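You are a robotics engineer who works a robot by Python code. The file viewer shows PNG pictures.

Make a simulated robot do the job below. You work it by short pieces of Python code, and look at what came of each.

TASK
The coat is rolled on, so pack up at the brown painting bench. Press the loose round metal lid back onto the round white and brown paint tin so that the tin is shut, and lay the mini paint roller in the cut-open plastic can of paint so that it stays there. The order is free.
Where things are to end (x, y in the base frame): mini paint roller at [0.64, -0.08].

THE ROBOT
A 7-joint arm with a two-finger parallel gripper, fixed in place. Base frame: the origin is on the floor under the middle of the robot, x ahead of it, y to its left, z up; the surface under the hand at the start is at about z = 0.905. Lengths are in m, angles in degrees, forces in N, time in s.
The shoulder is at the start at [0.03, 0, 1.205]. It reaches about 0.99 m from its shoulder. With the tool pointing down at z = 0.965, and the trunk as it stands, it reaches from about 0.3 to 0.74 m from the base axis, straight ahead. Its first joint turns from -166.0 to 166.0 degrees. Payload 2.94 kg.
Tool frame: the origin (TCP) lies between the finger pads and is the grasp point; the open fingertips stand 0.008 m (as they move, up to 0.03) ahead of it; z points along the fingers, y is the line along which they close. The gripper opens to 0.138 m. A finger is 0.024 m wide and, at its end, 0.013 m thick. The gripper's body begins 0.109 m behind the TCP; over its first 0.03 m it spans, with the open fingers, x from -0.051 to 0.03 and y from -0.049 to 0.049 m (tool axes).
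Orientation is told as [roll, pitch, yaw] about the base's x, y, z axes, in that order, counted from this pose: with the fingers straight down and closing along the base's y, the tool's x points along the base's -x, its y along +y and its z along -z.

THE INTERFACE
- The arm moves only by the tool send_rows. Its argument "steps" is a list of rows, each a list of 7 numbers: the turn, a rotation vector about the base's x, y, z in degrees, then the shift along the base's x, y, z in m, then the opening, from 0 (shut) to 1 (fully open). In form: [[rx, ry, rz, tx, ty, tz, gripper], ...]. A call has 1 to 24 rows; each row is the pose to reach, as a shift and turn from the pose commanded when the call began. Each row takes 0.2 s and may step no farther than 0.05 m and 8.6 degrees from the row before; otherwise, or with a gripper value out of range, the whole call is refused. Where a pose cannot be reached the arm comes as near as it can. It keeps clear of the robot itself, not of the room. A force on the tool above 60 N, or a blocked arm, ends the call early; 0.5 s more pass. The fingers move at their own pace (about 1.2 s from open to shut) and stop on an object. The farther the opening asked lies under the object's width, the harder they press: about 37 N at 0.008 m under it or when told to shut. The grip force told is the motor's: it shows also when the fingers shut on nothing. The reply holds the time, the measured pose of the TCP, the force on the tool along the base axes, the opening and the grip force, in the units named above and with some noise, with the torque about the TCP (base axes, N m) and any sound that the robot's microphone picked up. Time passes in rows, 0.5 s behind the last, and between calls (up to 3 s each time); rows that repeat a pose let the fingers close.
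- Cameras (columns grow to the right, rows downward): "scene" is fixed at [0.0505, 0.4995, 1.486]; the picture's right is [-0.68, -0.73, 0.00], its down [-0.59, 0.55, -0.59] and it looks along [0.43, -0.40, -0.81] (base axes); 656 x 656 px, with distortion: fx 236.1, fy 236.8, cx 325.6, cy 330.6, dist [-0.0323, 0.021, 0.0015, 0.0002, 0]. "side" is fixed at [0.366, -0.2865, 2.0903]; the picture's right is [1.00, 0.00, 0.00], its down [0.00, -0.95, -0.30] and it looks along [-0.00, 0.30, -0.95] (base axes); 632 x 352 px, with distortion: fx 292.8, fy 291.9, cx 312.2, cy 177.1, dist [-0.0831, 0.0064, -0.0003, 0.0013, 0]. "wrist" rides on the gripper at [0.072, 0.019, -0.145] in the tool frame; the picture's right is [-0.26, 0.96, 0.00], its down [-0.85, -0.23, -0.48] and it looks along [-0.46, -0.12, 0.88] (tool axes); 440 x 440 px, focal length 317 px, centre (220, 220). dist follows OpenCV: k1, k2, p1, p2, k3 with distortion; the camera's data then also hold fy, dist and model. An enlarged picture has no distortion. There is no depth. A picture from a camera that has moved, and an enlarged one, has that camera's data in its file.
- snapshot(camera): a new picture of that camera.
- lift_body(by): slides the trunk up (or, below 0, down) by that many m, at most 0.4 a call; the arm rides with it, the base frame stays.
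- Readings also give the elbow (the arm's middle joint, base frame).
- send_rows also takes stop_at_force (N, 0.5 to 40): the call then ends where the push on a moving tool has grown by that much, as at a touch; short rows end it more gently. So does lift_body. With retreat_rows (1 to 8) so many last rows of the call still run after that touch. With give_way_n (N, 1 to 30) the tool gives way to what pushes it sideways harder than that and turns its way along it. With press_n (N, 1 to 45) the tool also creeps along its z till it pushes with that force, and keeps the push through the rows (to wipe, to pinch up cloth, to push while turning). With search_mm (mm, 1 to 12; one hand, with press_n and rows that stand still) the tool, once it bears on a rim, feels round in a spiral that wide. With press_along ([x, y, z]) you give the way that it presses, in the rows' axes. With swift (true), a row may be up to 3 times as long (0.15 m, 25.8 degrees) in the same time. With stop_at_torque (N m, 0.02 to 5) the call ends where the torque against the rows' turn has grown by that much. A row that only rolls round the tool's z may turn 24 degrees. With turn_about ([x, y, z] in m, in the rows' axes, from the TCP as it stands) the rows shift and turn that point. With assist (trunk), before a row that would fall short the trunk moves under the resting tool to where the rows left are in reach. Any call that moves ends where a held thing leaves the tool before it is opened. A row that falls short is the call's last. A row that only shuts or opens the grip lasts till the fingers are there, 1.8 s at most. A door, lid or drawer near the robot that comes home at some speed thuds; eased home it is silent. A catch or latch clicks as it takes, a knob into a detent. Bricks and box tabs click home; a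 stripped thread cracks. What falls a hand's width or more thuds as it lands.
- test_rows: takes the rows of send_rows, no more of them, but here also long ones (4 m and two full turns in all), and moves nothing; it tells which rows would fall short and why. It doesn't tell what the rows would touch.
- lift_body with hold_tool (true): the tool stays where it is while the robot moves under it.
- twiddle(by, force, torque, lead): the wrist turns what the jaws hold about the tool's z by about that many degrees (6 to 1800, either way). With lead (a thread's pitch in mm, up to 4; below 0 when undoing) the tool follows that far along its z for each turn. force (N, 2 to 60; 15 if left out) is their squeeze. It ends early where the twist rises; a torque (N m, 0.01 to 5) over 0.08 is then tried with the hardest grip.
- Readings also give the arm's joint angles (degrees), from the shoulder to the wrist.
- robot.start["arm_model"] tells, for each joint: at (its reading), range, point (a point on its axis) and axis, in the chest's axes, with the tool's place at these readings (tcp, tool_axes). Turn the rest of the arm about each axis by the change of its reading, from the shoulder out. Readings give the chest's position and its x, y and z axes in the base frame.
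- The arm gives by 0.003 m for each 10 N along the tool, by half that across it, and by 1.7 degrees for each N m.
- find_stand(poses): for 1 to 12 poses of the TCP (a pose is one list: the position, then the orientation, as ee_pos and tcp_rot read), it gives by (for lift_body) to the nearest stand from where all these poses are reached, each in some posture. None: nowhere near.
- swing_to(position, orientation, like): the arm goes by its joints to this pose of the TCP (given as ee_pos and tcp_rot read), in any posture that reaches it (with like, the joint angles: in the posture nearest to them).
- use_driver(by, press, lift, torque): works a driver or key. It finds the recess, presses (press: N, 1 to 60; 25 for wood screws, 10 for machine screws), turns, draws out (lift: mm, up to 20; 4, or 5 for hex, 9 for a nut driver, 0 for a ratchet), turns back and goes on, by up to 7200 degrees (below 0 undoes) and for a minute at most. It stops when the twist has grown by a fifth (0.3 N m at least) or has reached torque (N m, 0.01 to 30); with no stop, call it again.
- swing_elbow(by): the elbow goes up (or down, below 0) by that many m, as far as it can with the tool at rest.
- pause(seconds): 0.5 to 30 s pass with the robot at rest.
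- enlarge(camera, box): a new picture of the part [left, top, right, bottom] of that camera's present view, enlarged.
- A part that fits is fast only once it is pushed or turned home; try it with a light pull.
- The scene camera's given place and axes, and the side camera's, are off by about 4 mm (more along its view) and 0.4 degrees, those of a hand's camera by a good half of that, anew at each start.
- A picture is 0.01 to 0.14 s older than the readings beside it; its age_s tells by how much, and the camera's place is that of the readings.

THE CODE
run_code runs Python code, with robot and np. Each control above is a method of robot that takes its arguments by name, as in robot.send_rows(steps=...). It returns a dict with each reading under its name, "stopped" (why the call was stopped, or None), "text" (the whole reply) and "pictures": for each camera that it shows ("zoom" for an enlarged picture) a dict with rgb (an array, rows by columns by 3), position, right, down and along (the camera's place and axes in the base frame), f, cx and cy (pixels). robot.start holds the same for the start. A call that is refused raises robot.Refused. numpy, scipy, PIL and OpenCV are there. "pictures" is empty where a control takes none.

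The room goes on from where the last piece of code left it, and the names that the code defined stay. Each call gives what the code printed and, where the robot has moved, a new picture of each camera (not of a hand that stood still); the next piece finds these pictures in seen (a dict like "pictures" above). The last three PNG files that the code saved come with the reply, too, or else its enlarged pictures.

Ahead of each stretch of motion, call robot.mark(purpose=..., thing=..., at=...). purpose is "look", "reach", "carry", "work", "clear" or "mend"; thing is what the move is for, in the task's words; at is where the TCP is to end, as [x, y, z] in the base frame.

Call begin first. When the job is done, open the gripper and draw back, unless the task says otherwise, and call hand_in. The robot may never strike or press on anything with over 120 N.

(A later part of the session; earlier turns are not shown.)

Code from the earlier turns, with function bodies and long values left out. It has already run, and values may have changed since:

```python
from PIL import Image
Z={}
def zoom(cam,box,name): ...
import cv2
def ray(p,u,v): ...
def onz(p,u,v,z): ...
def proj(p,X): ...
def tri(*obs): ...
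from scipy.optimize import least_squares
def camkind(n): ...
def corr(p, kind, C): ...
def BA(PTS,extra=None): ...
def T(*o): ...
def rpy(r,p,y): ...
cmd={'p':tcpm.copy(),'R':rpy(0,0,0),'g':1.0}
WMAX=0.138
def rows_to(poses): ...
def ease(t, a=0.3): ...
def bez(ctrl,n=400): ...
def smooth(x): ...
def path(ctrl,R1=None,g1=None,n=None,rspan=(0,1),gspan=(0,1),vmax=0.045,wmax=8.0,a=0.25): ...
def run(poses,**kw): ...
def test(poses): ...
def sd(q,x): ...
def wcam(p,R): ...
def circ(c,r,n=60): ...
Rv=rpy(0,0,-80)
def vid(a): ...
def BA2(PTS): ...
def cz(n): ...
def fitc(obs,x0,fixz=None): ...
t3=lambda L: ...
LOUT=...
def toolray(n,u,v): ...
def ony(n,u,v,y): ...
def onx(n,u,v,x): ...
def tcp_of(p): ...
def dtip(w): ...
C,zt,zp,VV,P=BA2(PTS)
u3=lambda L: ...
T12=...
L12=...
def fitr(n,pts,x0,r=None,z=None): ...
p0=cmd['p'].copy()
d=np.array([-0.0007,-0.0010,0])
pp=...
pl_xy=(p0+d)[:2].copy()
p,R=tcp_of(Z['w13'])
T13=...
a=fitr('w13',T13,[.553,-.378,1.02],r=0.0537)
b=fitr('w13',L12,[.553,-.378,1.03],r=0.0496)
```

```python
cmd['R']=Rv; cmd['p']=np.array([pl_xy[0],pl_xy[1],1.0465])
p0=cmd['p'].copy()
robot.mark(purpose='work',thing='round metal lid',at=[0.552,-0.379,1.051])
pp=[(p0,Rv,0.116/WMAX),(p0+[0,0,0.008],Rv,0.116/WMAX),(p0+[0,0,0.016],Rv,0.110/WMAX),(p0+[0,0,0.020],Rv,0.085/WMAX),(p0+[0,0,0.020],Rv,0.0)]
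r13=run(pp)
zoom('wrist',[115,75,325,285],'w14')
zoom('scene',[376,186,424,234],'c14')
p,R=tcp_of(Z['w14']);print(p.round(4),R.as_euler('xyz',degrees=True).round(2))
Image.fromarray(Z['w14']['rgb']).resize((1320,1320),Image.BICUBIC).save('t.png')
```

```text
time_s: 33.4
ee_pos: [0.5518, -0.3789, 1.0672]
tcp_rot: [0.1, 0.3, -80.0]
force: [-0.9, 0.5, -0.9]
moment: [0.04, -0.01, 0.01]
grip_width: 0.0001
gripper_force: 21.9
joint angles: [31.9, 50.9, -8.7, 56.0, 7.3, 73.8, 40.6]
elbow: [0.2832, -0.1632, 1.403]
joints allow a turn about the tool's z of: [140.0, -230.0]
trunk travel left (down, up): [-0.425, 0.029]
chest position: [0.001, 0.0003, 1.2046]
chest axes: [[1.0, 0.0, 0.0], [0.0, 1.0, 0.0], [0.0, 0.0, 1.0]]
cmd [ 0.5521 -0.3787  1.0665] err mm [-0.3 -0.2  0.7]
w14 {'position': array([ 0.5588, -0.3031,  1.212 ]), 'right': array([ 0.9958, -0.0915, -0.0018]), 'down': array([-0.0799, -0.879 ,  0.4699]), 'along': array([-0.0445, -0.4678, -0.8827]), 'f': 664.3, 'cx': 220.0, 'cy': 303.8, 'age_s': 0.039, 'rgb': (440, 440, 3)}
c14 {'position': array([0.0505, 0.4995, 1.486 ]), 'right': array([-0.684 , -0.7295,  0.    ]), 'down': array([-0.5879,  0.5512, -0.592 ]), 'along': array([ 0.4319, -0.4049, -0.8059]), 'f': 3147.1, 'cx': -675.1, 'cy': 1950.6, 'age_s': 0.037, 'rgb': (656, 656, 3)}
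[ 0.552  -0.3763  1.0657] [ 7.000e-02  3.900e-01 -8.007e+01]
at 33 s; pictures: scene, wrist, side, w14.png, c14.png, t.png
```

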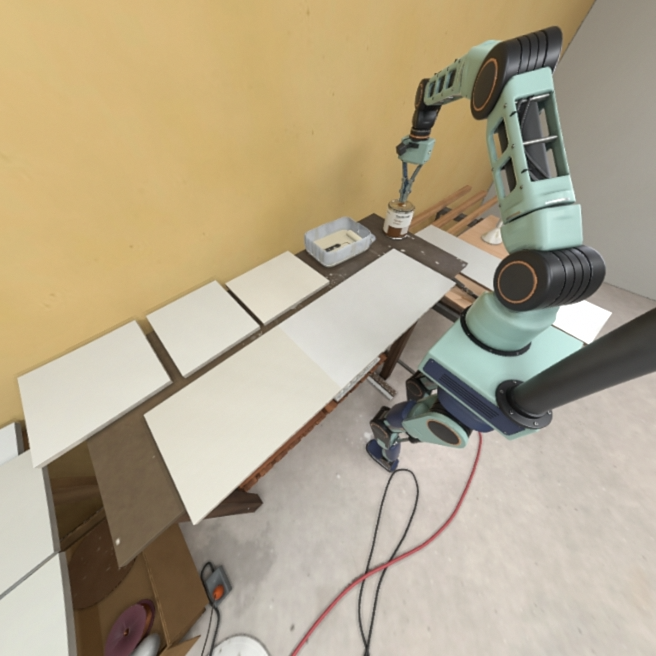

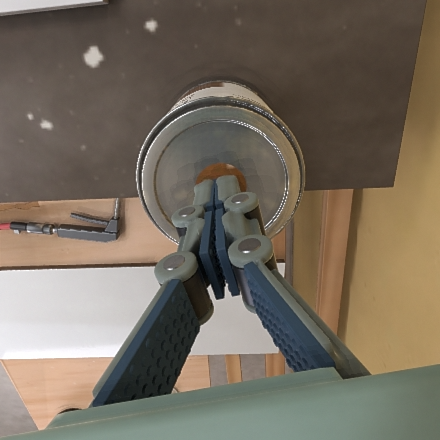

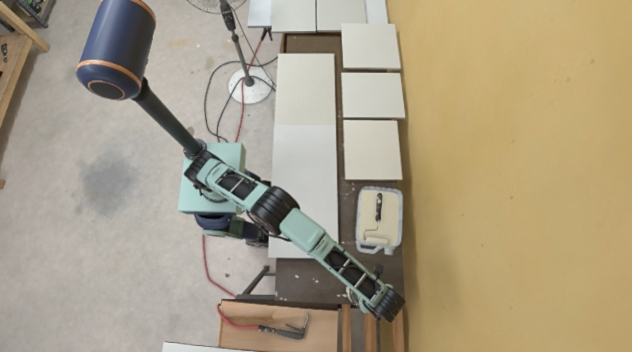

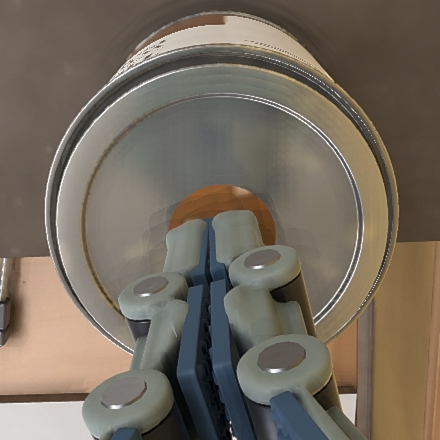

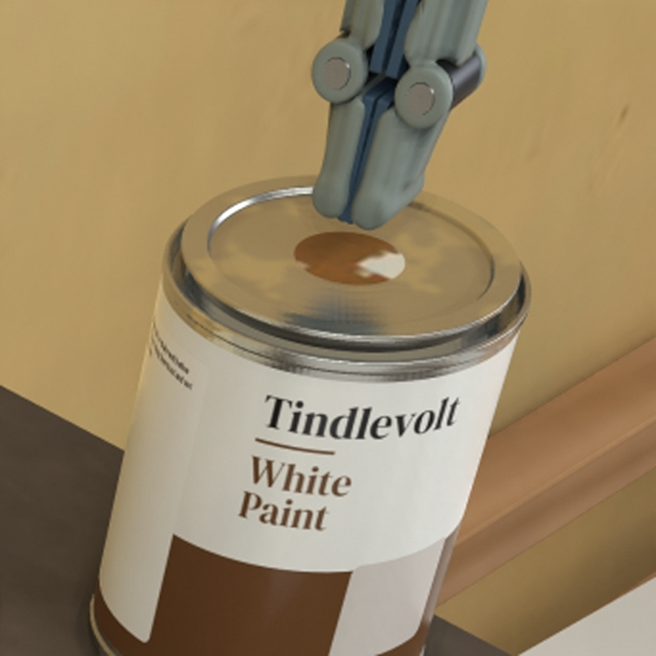

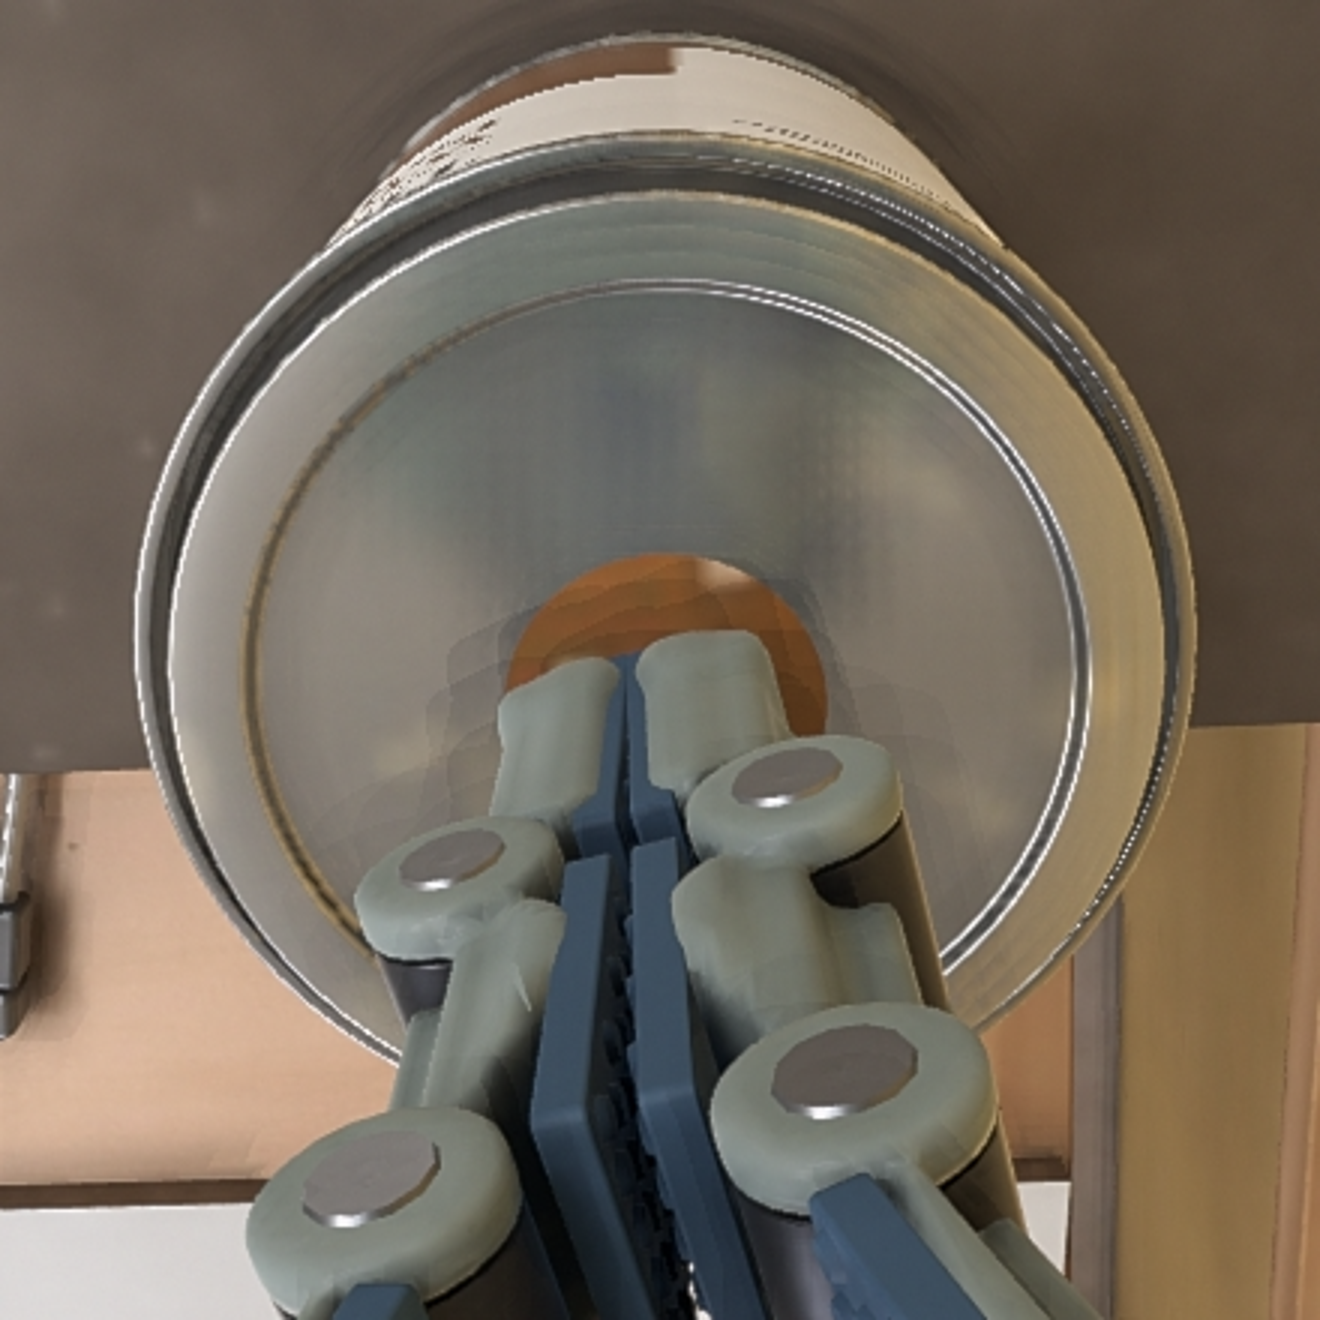

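```python
p0=cmd['p'].copy()
pp=[(p0+[0,0,-dz],Rv,0.0) for dz in [0.003,0.006,0.008,0.010,0.0115,0.013,0.0145,0.016]]
r14=run(pp,stop_at_force=4)
if r14['stopped']:
    cmd['R']=Rv
    r15=run([(cmd['p'],Rv,0.0)]*10,press_n=40)
zoom('wrist',[115,85,325,295],'w15')
zoom('scene',[376,186,424,234],'c15')
```

```text
time_s: 35.7
ee_pos: [0.5516, -0.3789, 1.0534]
tcp_rot: [0.1, 0.3, -80.0]
force: [-0.8, 1.3, 1.6]
moment: [-0.03, 0.01, -0.03]
grip_width: 0.0001
gripper_force: 30.5
joint angles: [31.8, 51.6, -8.7, 56.8, 7.4, 72.3, 40.5]
elbow: [0.2826, -0.1675, 1.4012]
joints allow a turn about the tool's z of: [150.0, -230.0]
trunk travel left (down, up): [-0.425, 0.029]
chest position: [0.0009, 0.0004, 1.2046]
chest axes: [[1.0, 0.0, 0.0001], [0.0, 1.0, -0.0001], [-0.0001, 0.0001, 1.0]]
stopped in row 8: the force on the tool changed by as much as was asked; the commanded pose now lies on the row's line, as far along as the tool got
cmd [ 0.5516 -0.3789  1.0534] err mm [0. 0. 0.]
time_s: 37.9
ee_pos: [0.5522, -0.3787, 1.0528]
tcp_rot: [0.9, -0.2, -80.1]
force: [-2.3, 1.6, 39.7]
mean force: [-1.86, 1.39, 30.03]
moment: [0.14, 0.11, -0.02]
grip_width: 0.0001
gripper_force: 31.5
joint angles: [31.9, 51.8, -8.7, 57.3, 7.6, 70.9, 40.3]
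elbow: [0.2864, -0.1658, 1.3981]
joints allow a turn about the tool's z of: [150.0, -230.0]
trunk travel left (down, up): [-0.425, 0.029]
chest position: [-0.0037, 0.0029, 1.2045]
chest axes: [[1.0, 0.0, 0.0039], [0.0, 1.0, -0.0027], [-0.0039, 0.0027, 1.0]]
heard: snap
cmd [ 0.5522 -0.3787  1.0528] err mm [0. 0. 0.]
w15 {'position': array([ 0.5559, -0.3028,  1.1974]), 'right': array([ 0.9958, -0.0901,  0.0156]), 'down': array([-0.0866, -0.8751,  0.4761]), 'along': array([-0.0292, -0.4755, -0.8793]), 'f': 664.3, 'cx': 220.0, 'cy': 282.9, 'age_s': 0.037, 'rgb': (440, 440, 3)}
c15 {'position': array([0.0505, 0.4995, 1.486 ]), 'right': array([-0.684 , -0.7295,  0.    ]), 'down': array([-0.5879,  0.5512, -0.592 ]), 'along': array([ 0.4319, -0.4049, -0.8059]), 'f': 3147.1, 'cx': -675.1, 'cy': 1950.6, 'age_s': 0.068, 'rgb': (656, 656, 3)}
at 38 s; pictures: scene, wrist, side, w15.png, c15.png
```

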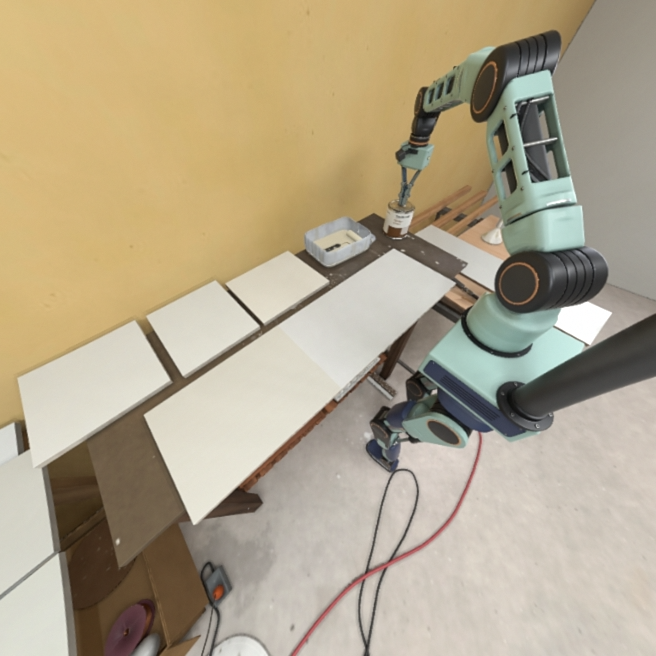

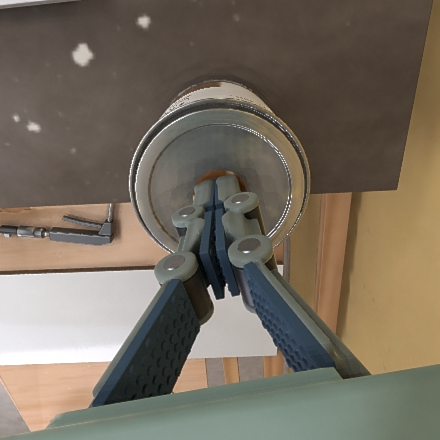

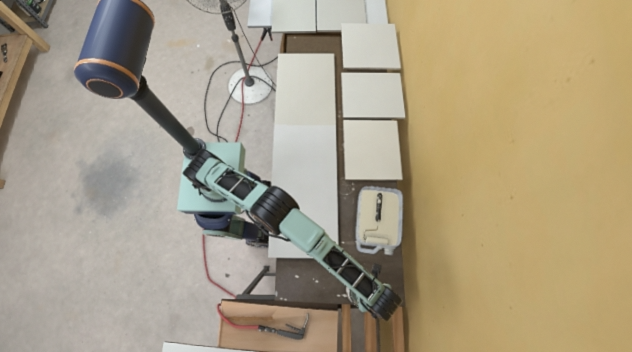

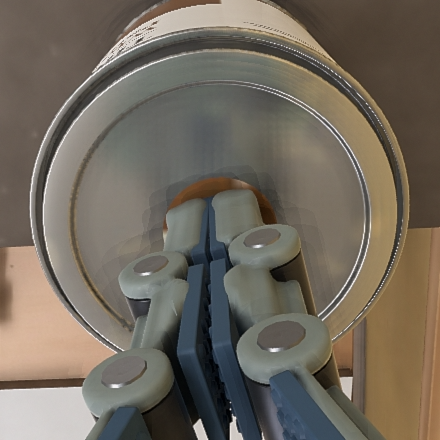

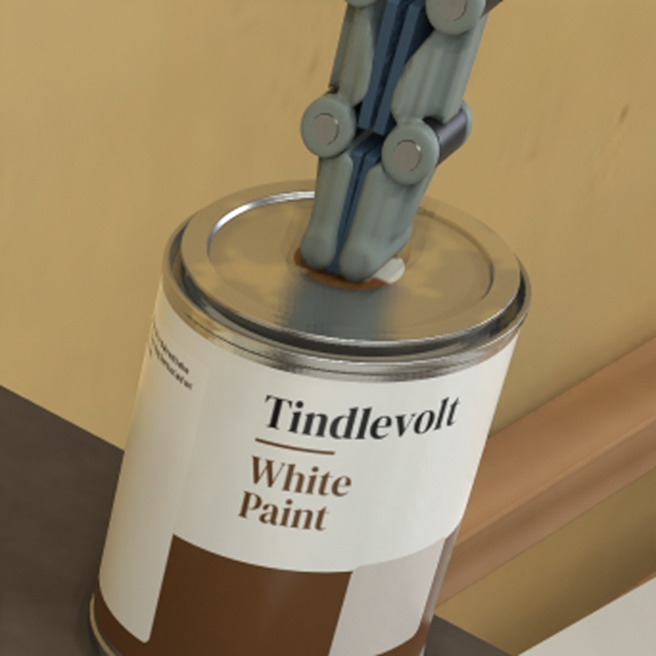

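```python
a=Z['c14']['rgb'][165:395,150:545]; b=Z['c15']['rgb'][165:395,150:545]
Image.fromarray(np.concatenate([a,b],0)).resize((395*3,460*3),Image.BICUBIC).save('t.png')
g=lambda n:cv2.cvtColor(Z[n]['rgb'],cv2.COLOR_RGB2GRAY).astype(np.float32)
A,B=g('c14'),g('c15')
for nm,(x0,y0,x1,y1) in {'far left':(215,185,290,215),'near':(290,322,400,343),'right':(470,235,503,300),'text':(255,390,460,530)}.items():
    res=cv2.matchTemplate(B[y0-10:y1+10,x0:x1],A[y0:y1,x0:x1],cv2.TM_CCOEFF_NORMED)[:,0]; i=res.argmax(); print(nm,i-10,res[i].round(2))
print(proj(cz('c15'),[0.553,-0.378,1.025])-proj(cz('c15'),[0.553,-0.378,1.026]))
```

```text
far left 4 0.99
near 4 0.92
right 4 0.97
text 0 1.0
[[-0.88740636  3.44528036]]
at 38 s; pictures: t.png
```

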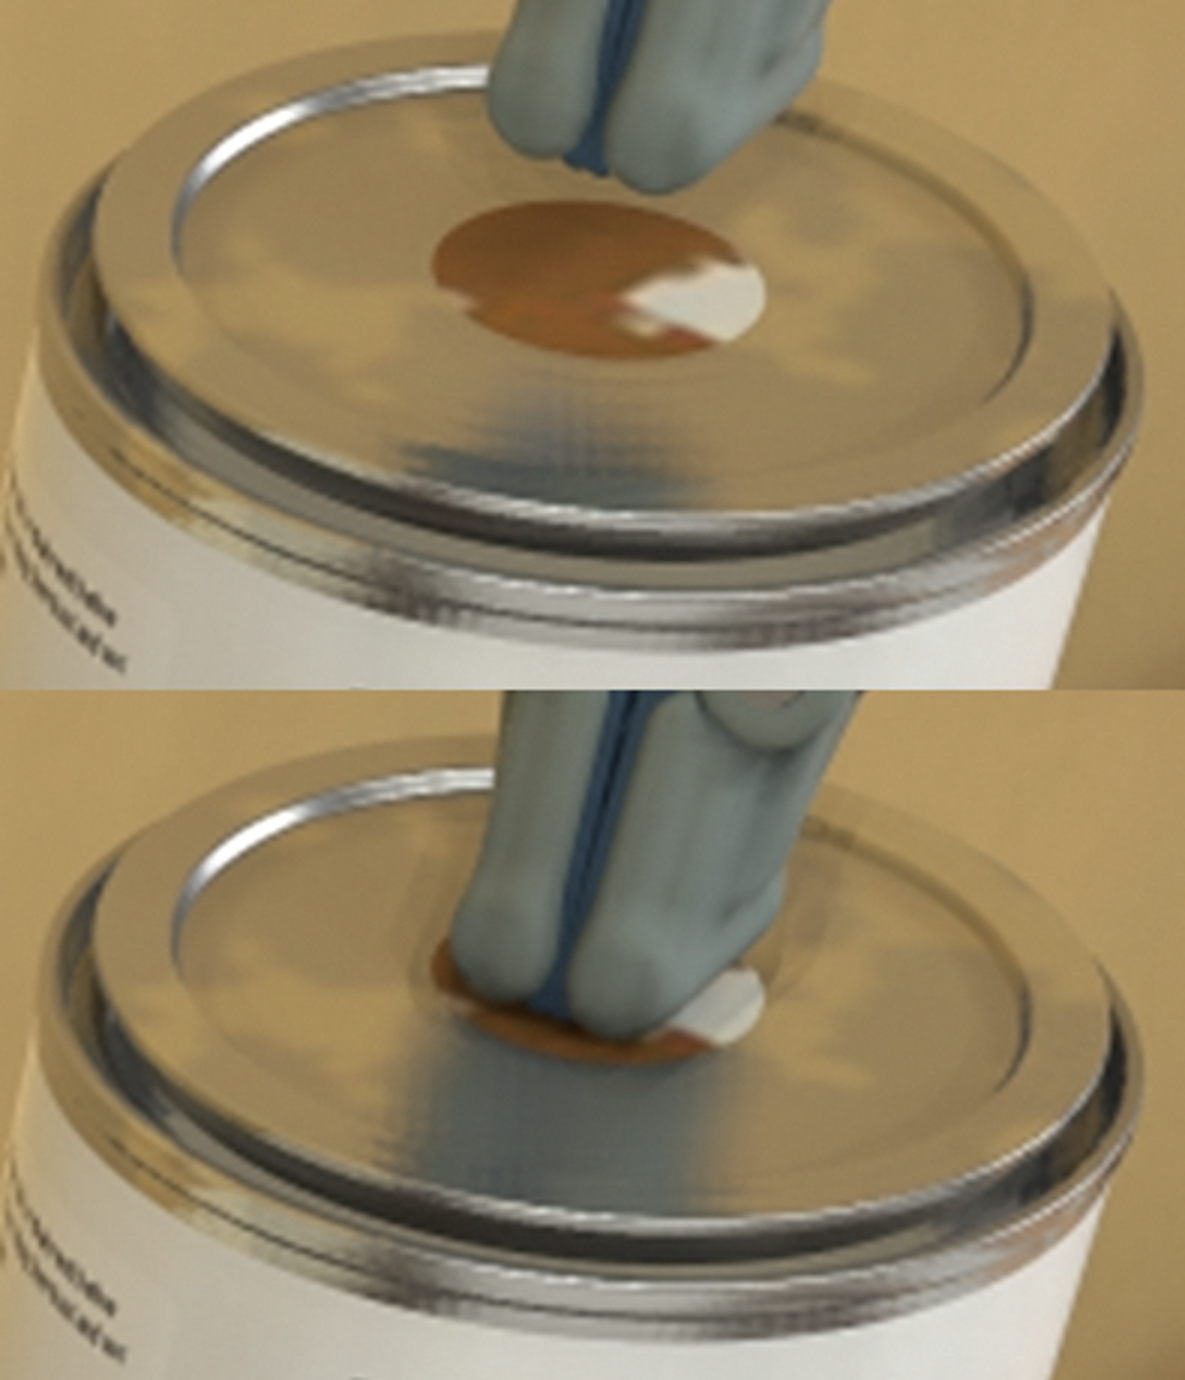

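```python
cmd['R']=Rv
p0=cmd['p'].copy()
robot.mark(purpose='work',thing='round metal lid',at=[0.552,-0.379,1.045])
pp=[(p0+[0,0,0.006],Rv,0.0),(p0+[0,0,0.014],Rv,0.0),(p0+[0,0,0.020],Rv,0.0),(p0+[0,0,0.022],Rv,0.02/WMAX),(p0+[0,0,0.022],Rv,0.113/WMAX)]
r16=run(pp)
zoom('wrist',[115,75,325,285],'w16')
zoom('scene',[376,186,424,234],'c16')
p,R=tcp_of(Z['w16']);print(p.round(4),R.as_euler('xyz',degrees=True).round(2))
Image.fromarray(Z['w16']['rgb']).resize((1320,1320),Image.BICUBIC).save('t.png')
```

```text
time_s: 39.8
ee_pos: [0.5524, -0.3774, 1.0498]
tcp_rot: [0.1, 0.4, -80.1]
force: [-0.4, -0.2, 0.3]
moment: [-0.02, 0.02, -0.03]
grip_width: 0.1127
gripper_force: 0.1
joint angles: [31.9, 51.9, -8.7, 56.8, 7.6, 72.0, 40.4]
elbow: [0.2858, -0.1649, 1.4023]
joints allow a turn about the tool's z of: [150.0, -230.0]
trunk travel left (down, up): [-0.425, 0.029]
chest position: [0.0007, -0.0002, 1.2042]
chest axes: [[1.0, 0.0, 0.0], [0.0, 1.0, 0.0], [0.0, 0.0, 1.0]]
cmd [ 0.5522 -0.3787  1.0748] err mm [  0.2   1.3 -25. ]
w16 {'position': array([ 0.5594, -0.3045,  1.1965]), 'right': array([ 9.959e-01, -9.070e-02,  5.000e-04]), 'down': array([-0.0802, -0.8789,  0.4703]), 'along': array([-0.0423, -0.4684, -0.8825]), 'f': 664.3, 'cx': 220.0, 'cy': 303.8, 'age_s': 0.021, 'rgb': (440, 440, 3)}
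c16 {'position': array([0.0505, 0.4995, 1.486 ]), 'right': array([-0.684 , -0.7295,  0.    ]), 'down': array([-0.5879,  0.5512, -0.592 ]), 'along': array([ 0.4319, -0.4049, -0.8059]), 'f': 3147.1, 'cx': -675.1, 'cy': 1950.6, 'age_s': 0.086, 'rgb': (656, 656, 3)}
[ 0.553  -0.3778  1.0502] [  0.19   0.34 -80.02]
at 40 s; pictures: scene, wrist, side, w16.png, c16.png, t.png
```

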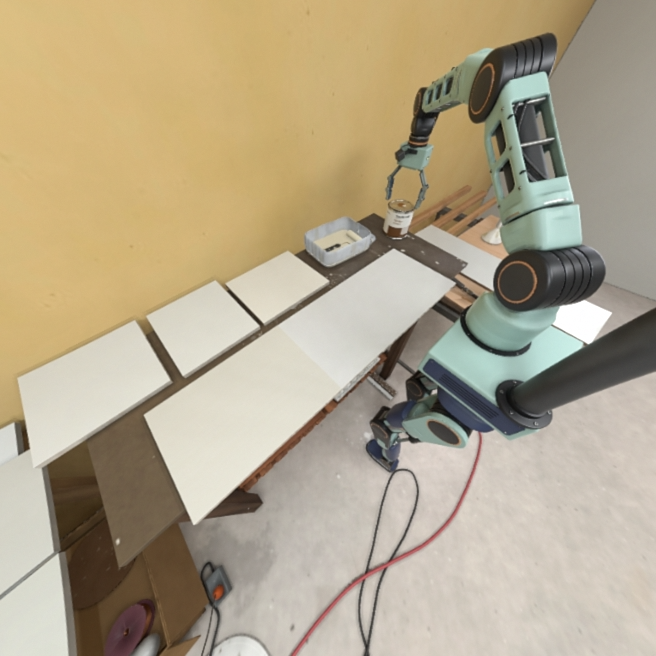

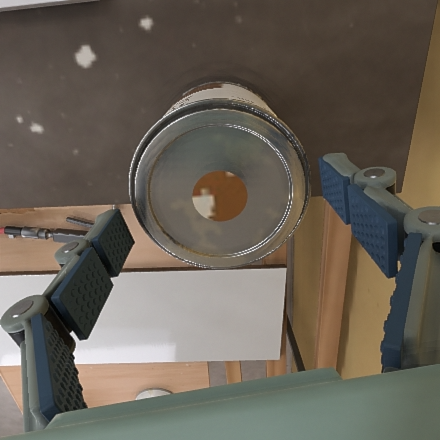

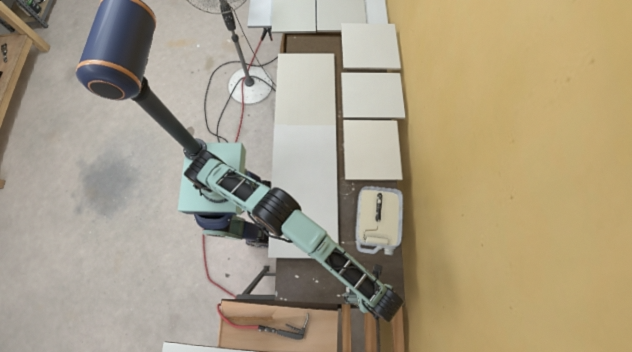

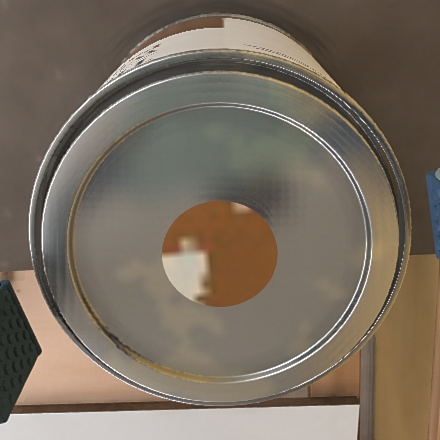

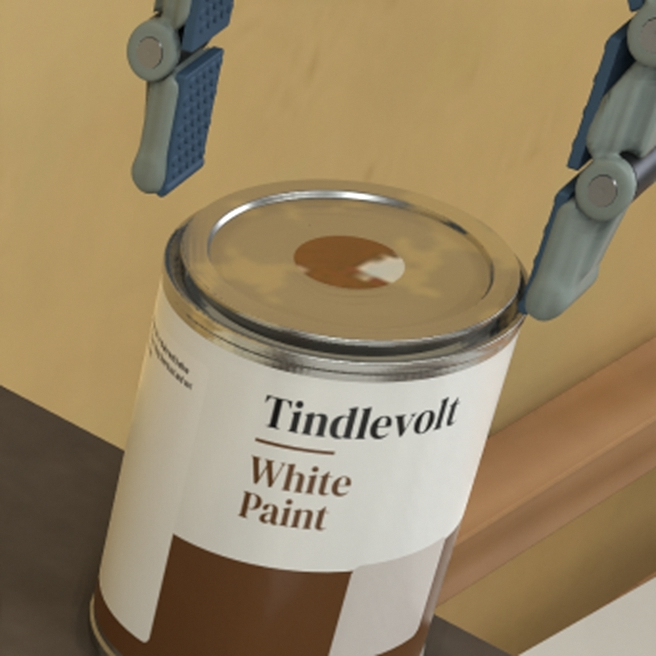

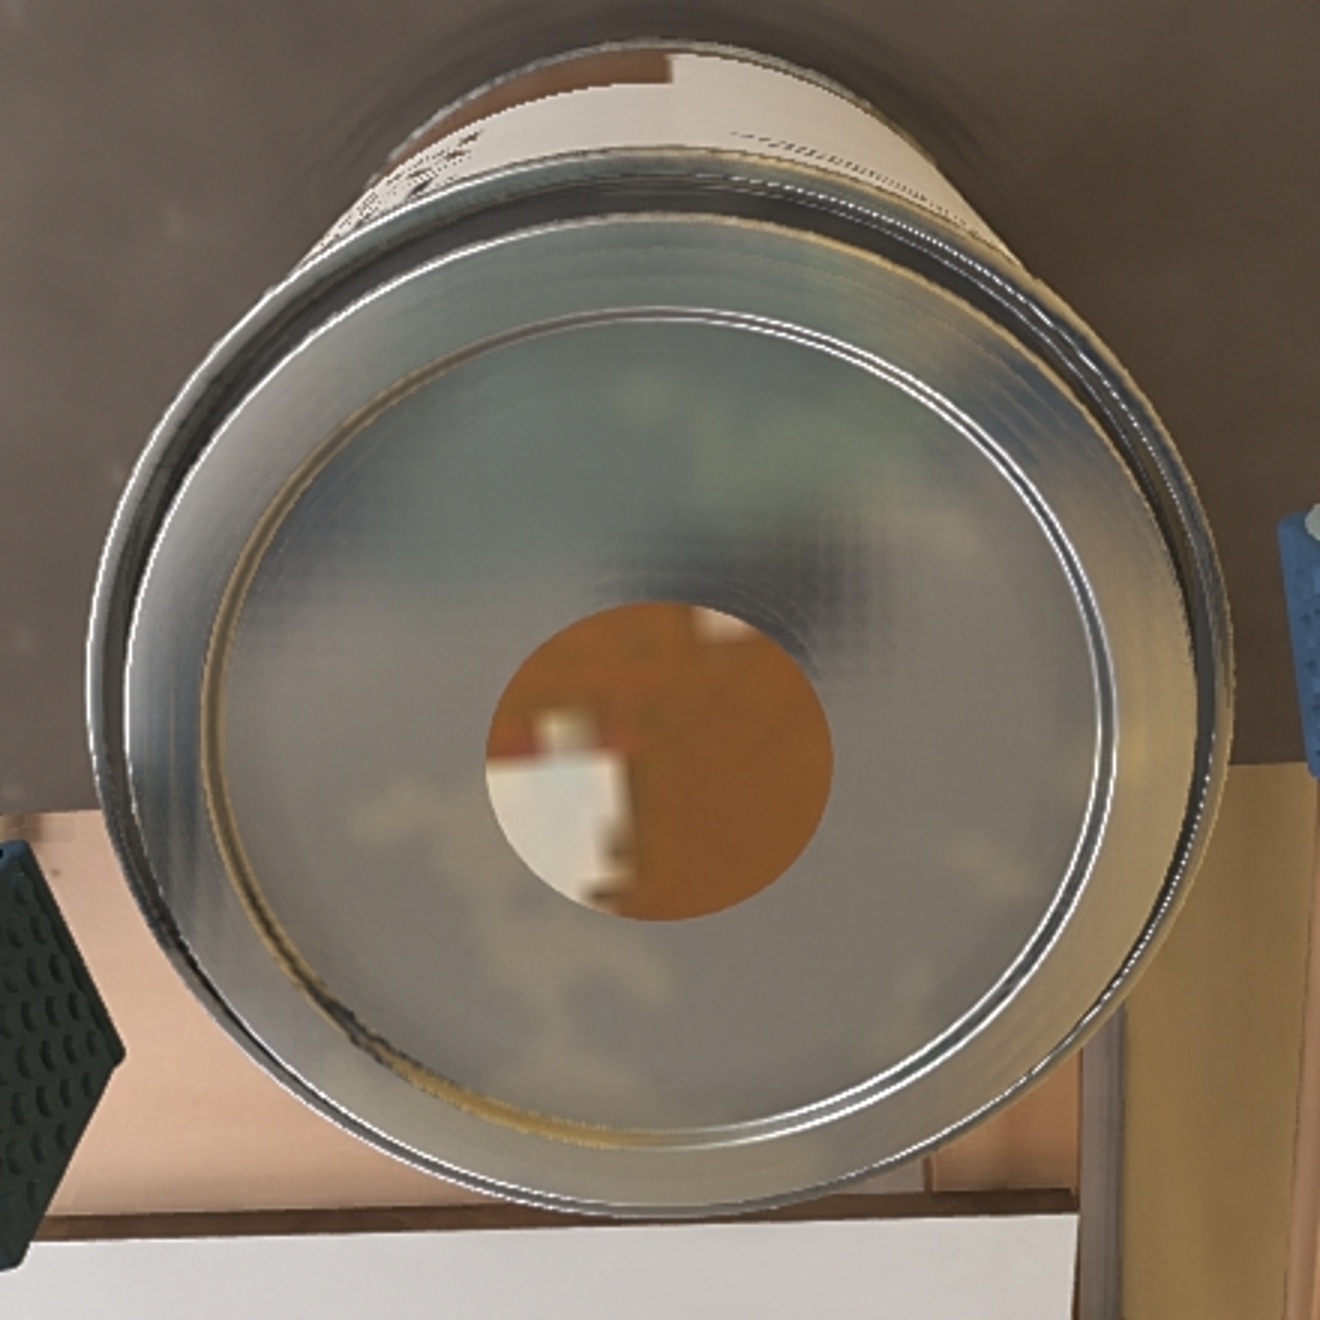

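```python
cmd['p']=np.array([0.5522,-0.3785,1.0499]); cmd['R']=Rv
q=np.array([0.5521,-0.3786,1.0455])
r17=run([((cmd['p']+q)/2,Rv,0.113/WMAX),(q,Rv,0.113/WMAX),(q,Rv,0.097/WMAX)])
zoom('scene',[376,186,424,234],'c17')
if 0.100<r17['grip_width']<0.106:
    r18=run([(q+[0,0,dz],Rv,cmd['g']) for dz in (0.001,0.002,0.003,0.004,0.004,0.004)])
    zoom('scene',[376,186,424,234],'c18')
    zoom('wrist',[115,85,325,295],'w18')
    A,B=g('c16'),g('c18')
    for nm,(x0,y0,x1,y1) in {'far left':(225,190,300,220),'dot':(290,232,410,295),'text':(255,390,460,530)}.items():
        res=cv2.matchTemplate(B[y0-20:y1+20,x0-10:x1+10],A[y0:y1,x0:x1],cv2.TM_CCOEFF_NORMED); i=np.unravel_index(res.argmax(),res.shape); print(nm,i[0]-20,i[1]-10,res.max().round(2))
```

```text
time_s: 41.2
ee_pos: [0.5529, -0.378, 1.0465]
tcp_rot: [-0.2, 0.4, -80.1]
force: [-1.1, 0.1, 3.3]
moment: [-0.05, 0.05, 0.01]
grip_width: 0.103
gripper_force: 21.5
joint angles: [31.8, 52.3, -8.8, 56.9, 7.5, 71.7, 40.5]
elbow: [0.2867, -0.1652, 1.3974]
joints allow a turn about the tool's z of: [150.0, -230.0]
trunk travel left (down, up): [-0.425, 0.029]
chest position: [0.0006, -0.0001, 1.2043]
chest axes: [[1.0, 0.0, 0.0001], [0.0, 1.0, -0.0001], [-0.0001, 0.0001, 1.0]]
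cmd [ 0.5521 -0.3786  1.0455] err mm [0.8 0.6 1. ]
c17 {'position': array([0.0505, 0.4995, 1.486 ]), 'right': array([-0.684 , -0.7295,  0.    ]), 'down': array([-0.5879,  0.5512, -0.592 ]), 'along': array([ 0.4319, -0.4049, -0.8059]), 'f': 3147.1, 'cx': -675.1, 'cy': 1950.6, 'age_s': 0.082, 'rgb': (656, 656, 3)}
time_s: 42.7
ee_pos: [0.5532, -0.3771, 1.049]
tcp_rot: [-0.3, 0.4, -80.1]
force: [0.5, -0.1, -0.5]
mean force: [1.19, 0.75, 0.7]
moment: [-0.02, -0.02, 0.0]
grip_width: 0.0963
gripper_force: 0.2
joint angles: [31.7, 52.2, -8.8, 56.4, 7.4, 72.4, 40.6]
elbow: [0.2867, -0.1652, 1.3974]
joints allow a turn about the tool's z of: [150.0, -230.0]
trunk travel left (down, up): [-0.425, 0.029]
chest position: [0.0007, -0.0002, 1.2042]
chest axes: [[1.0, 0.0, 0.0], [0.0, 1.0, 0.0], [0.0, 0.0, 1.0]]
stopped in row 6: the held thing left the tool; the commanded pose is now the measured one
cmd [ 0.5532 -0.3771  1.049 ] err mm [0. 0. 0.]
c18 {'position': array([0.0505, 0.4995, 1.486 ]), 'right': array([-0.684 , -0.7295,  0.    ]), 'down': array([-0.5879,  0.5512, -0.592 ]), 'along': array([ 0.4319, -0.4049, -0.8059]), 'f': 3147.1, 'cx': -675.1, 'cy': 1950.6, 'age_s': 0.075, 'rgb': (656, 656, 3)}
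w18 {'position': array([ 0.5606, -0.3039,  1.1962]), 'right': array([ 0.9957, -0.0924, -0.0061]), 'down': array([-0.0788, -0.8791,  0.47  ]), 'along': array([-0.0488, -0.4675, -0.8826]), 'f': 664.3, 'cx': 220.0, 'cy': 282.9, 'age_s': 0.043, 'rgb': (440, 440, 3)}
far left 2 4 0.99
dot 2 5 1.0
text 2 4 0.99
at 43 s; pictures: scene, wrist, side, c17.png, c18.png, w18.png
```

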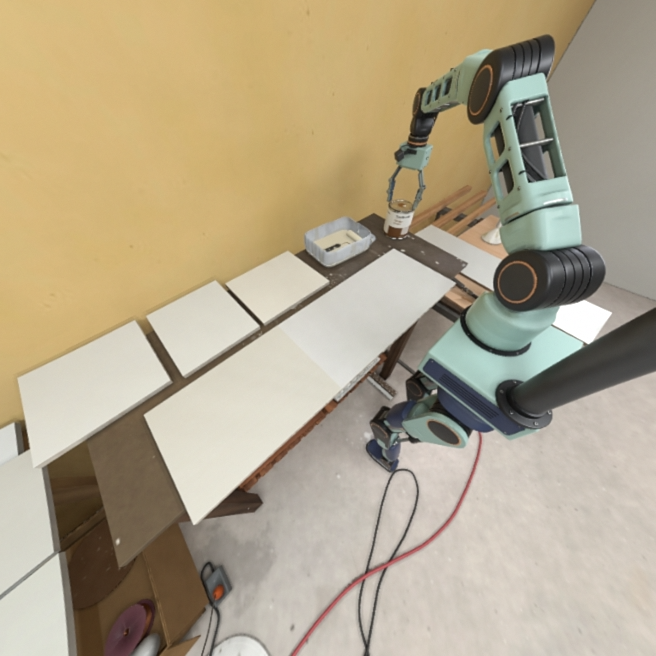

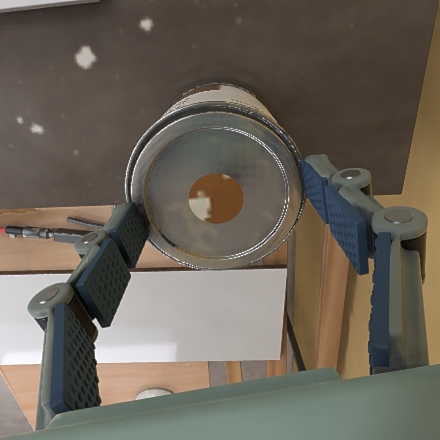

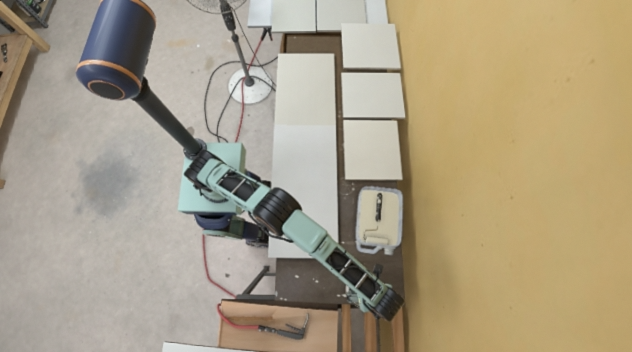

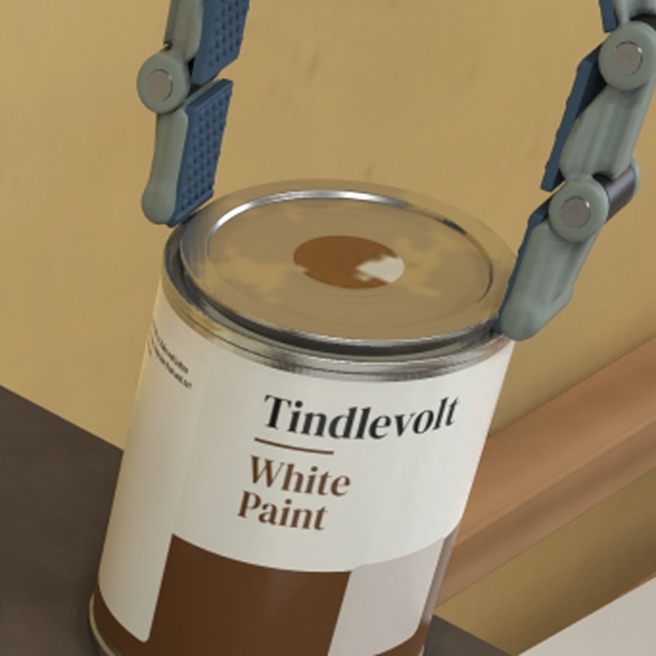

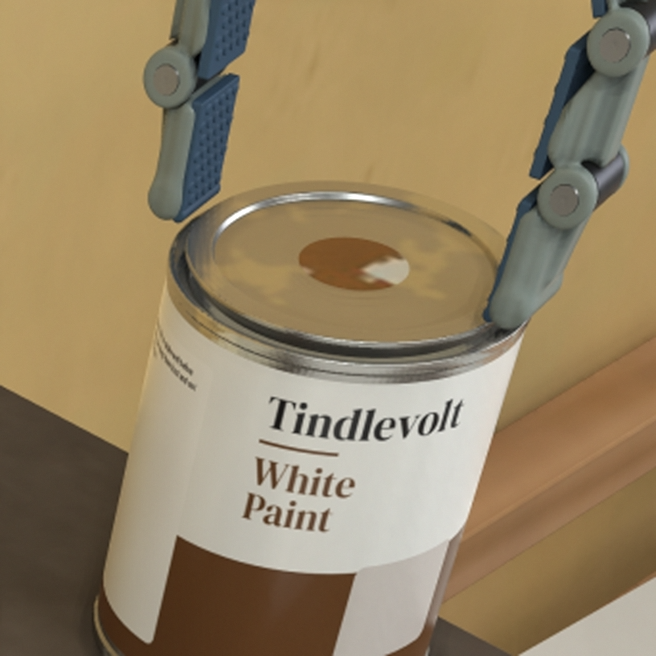

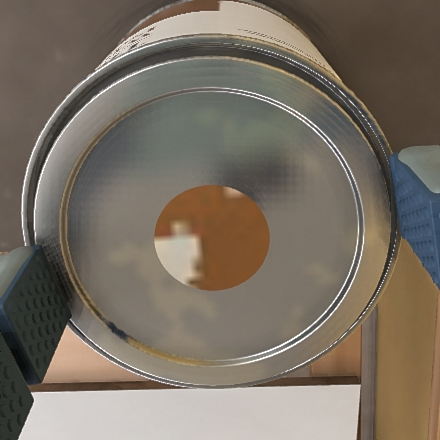

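```python
cmd['R']=Rv
E=np.array([0.50,-0.27,1.17])
robot.mark(purpose='clear',thing='round metal lid',at=[float(x) for x in E])
pp=path([cmd['p']+[0,0,0.09],E],Rv,1.0,gspan=(0.0,0.6),vmax=0.035)
r19=run(pp)
zoom('scene',[376,186,424,234],'c19')
zoom('side',[340,180,420,315],'s19')
zoom('scene',[292,200,382,290],'c19can')
A,B=g('c16'),g('c19')
for nm,(x0,y0,x1,y1) in {'far left':(225,190,300,220),'dot':(290,232,410,295),'near':(290,326,400,347),'text':(255,390,460,530)}.items():
    res=cv2.matchTemplate(B[y0-20:y1+20,x0-10:x1+10],A[y0:y1,x0:x1],cv2.TM_CCOEFF_NORMED); i=np.unravel_index(res.argmax(),res.shape); print(nm,i[0]-20,i[1]-10,res.max().round(2))
```

```text
time_s: 44.6
ee_pos: [0.5008, -0.2706, 1.1692]
tcp_rot: [-0.2, 0.4, -80.1]
force: [0.7, -0.5, 0.7]
moment: [0.01, -0.01, -0.03]
grip_width: 0.1377
gripper_force: 0.1
joint angles: [23.3, 28.2, -9.9, 78.3, 5.0, 74.4, 46.7]
elbow: [0.2083, -0.0826, 1.5089]
joints allow a turn about the tool's z of: [160.0, -260.0]
trunk travel left (down, up): [-0.425, 0.029]
chest position: [0.0007, -0.0001, 1.2042]
chest axes: [[1.0, 0.0, 0.0], [0.0, 1.0, -0.0001], [0.0, 0.0001, 1.0]]
cmd [ 0.5  -0.27  1.17] err mm [ 0.8 -0.6 -0.8]
c19 {'position': array([0.0505, 0.4995, 1.486 ]), 'right': array([-0.684 , -0.7295,  0.    ]), 'down': array([-0.5879,  0.5512, -0.592 ]), 'along': array([ 0.4319, -0.4049, -0.8059]), 'f': 3147.1, 'cx': -675.1, 'cy': 1950.6, 'age_s': 0.09, 'rgb': (656, 656, 3)}
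s19 {'position': array([ 0.366 , -0.2865,  2.0903]), 'right': array([1.    , 0.0025, 0.    ]), 'down': array([ 0.0024, -0.955 , -0.2966]), 'along': array([-8.000e-04,  2.966e-01, -9.550e-01]), 'f': 735.7, 'cx': 141.5, 'cy': -7.4, 'age_s': 0.055, 'rgb': (351, 632, 3)}
c19can {'position': array([0.0505, 0.4995, 1.486 ]), 'right': array([-0.684 , -0.7295,  0.    ]), 'down': array([-0.5879,  0.5512, -0.592 ]), 'along': array([ 0.4319, -0.4049, -0.8059]), 'f': 1698.8, 'cx': 244.9, 'cy': 947.9, 'age_s': 0.09, 'rgb': (656, 656, 3)}
far left 2 4 0.98
dot 2 5 0.98
near 2 6 0.99
text 2 4 0.99
at 45 s; pictures: scene, wrist, side, c19.png, s19.png, c19can.png
```

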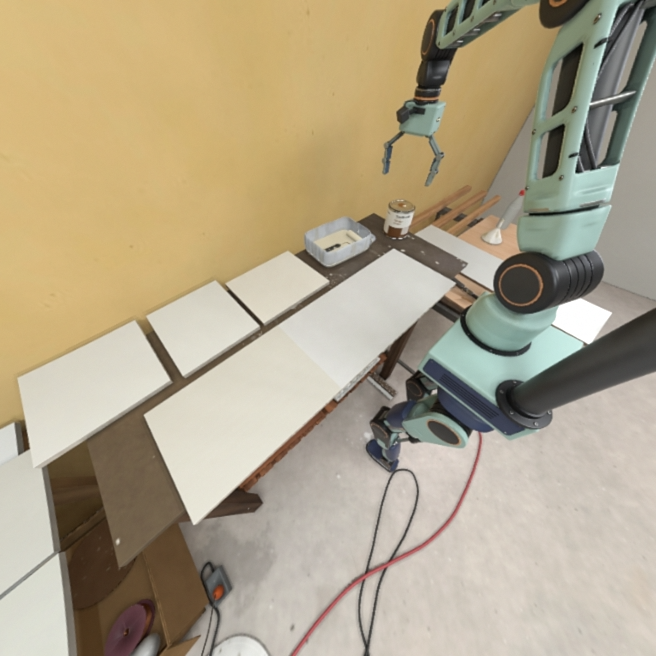

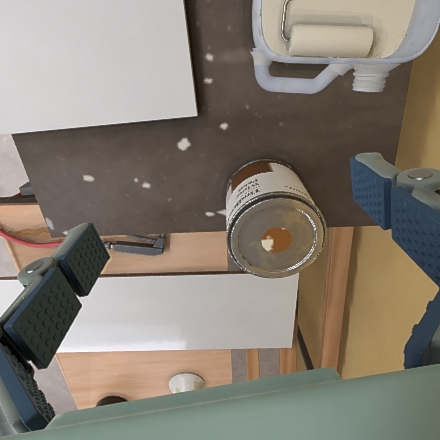

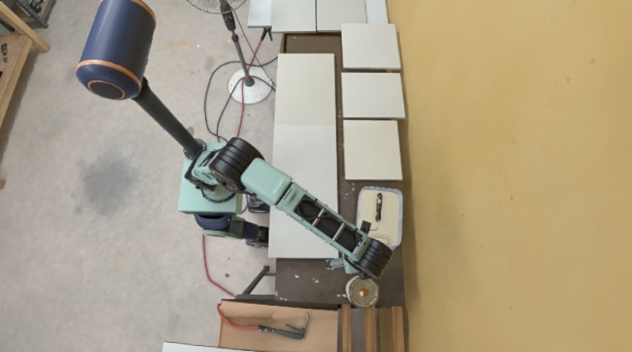

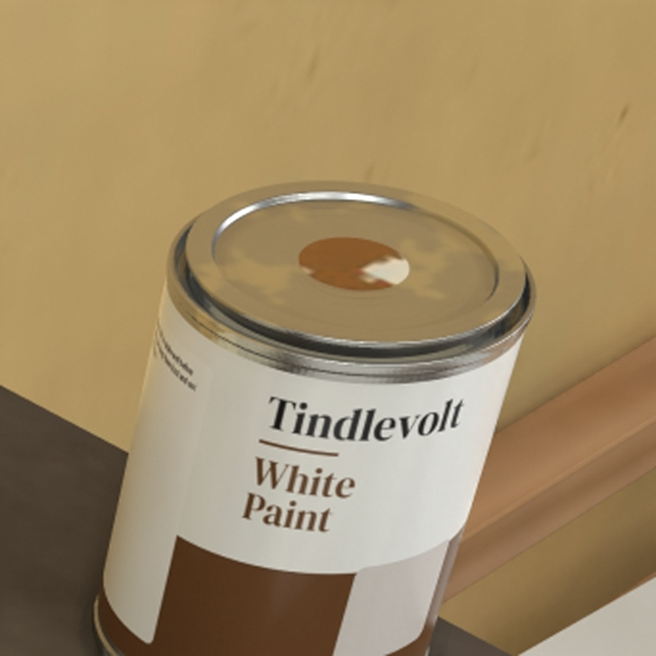

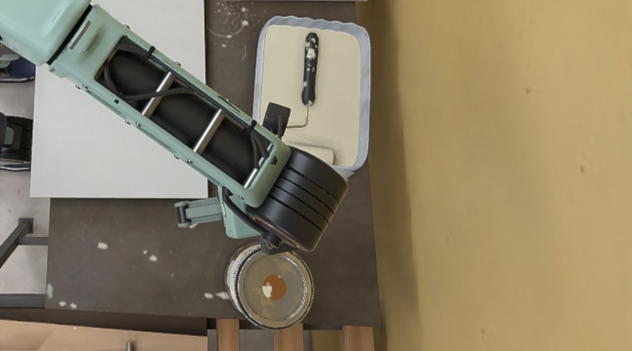

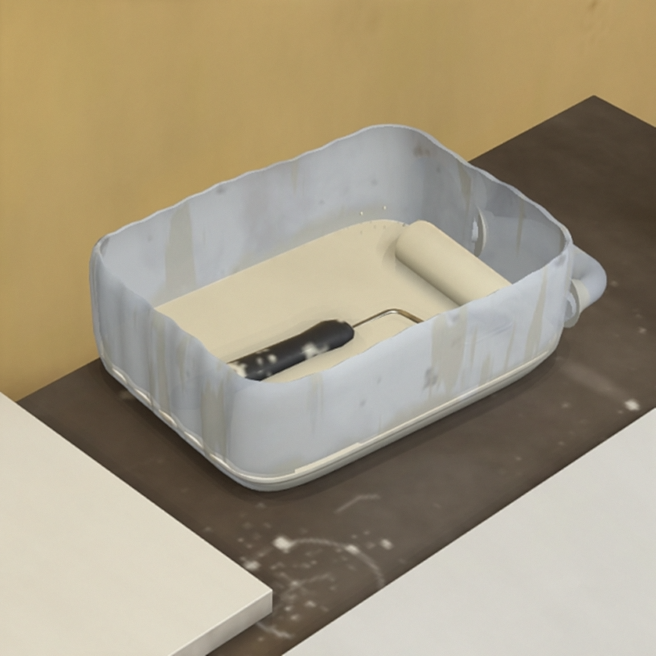

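Request:
hand_in()

```text
Handed in.
```

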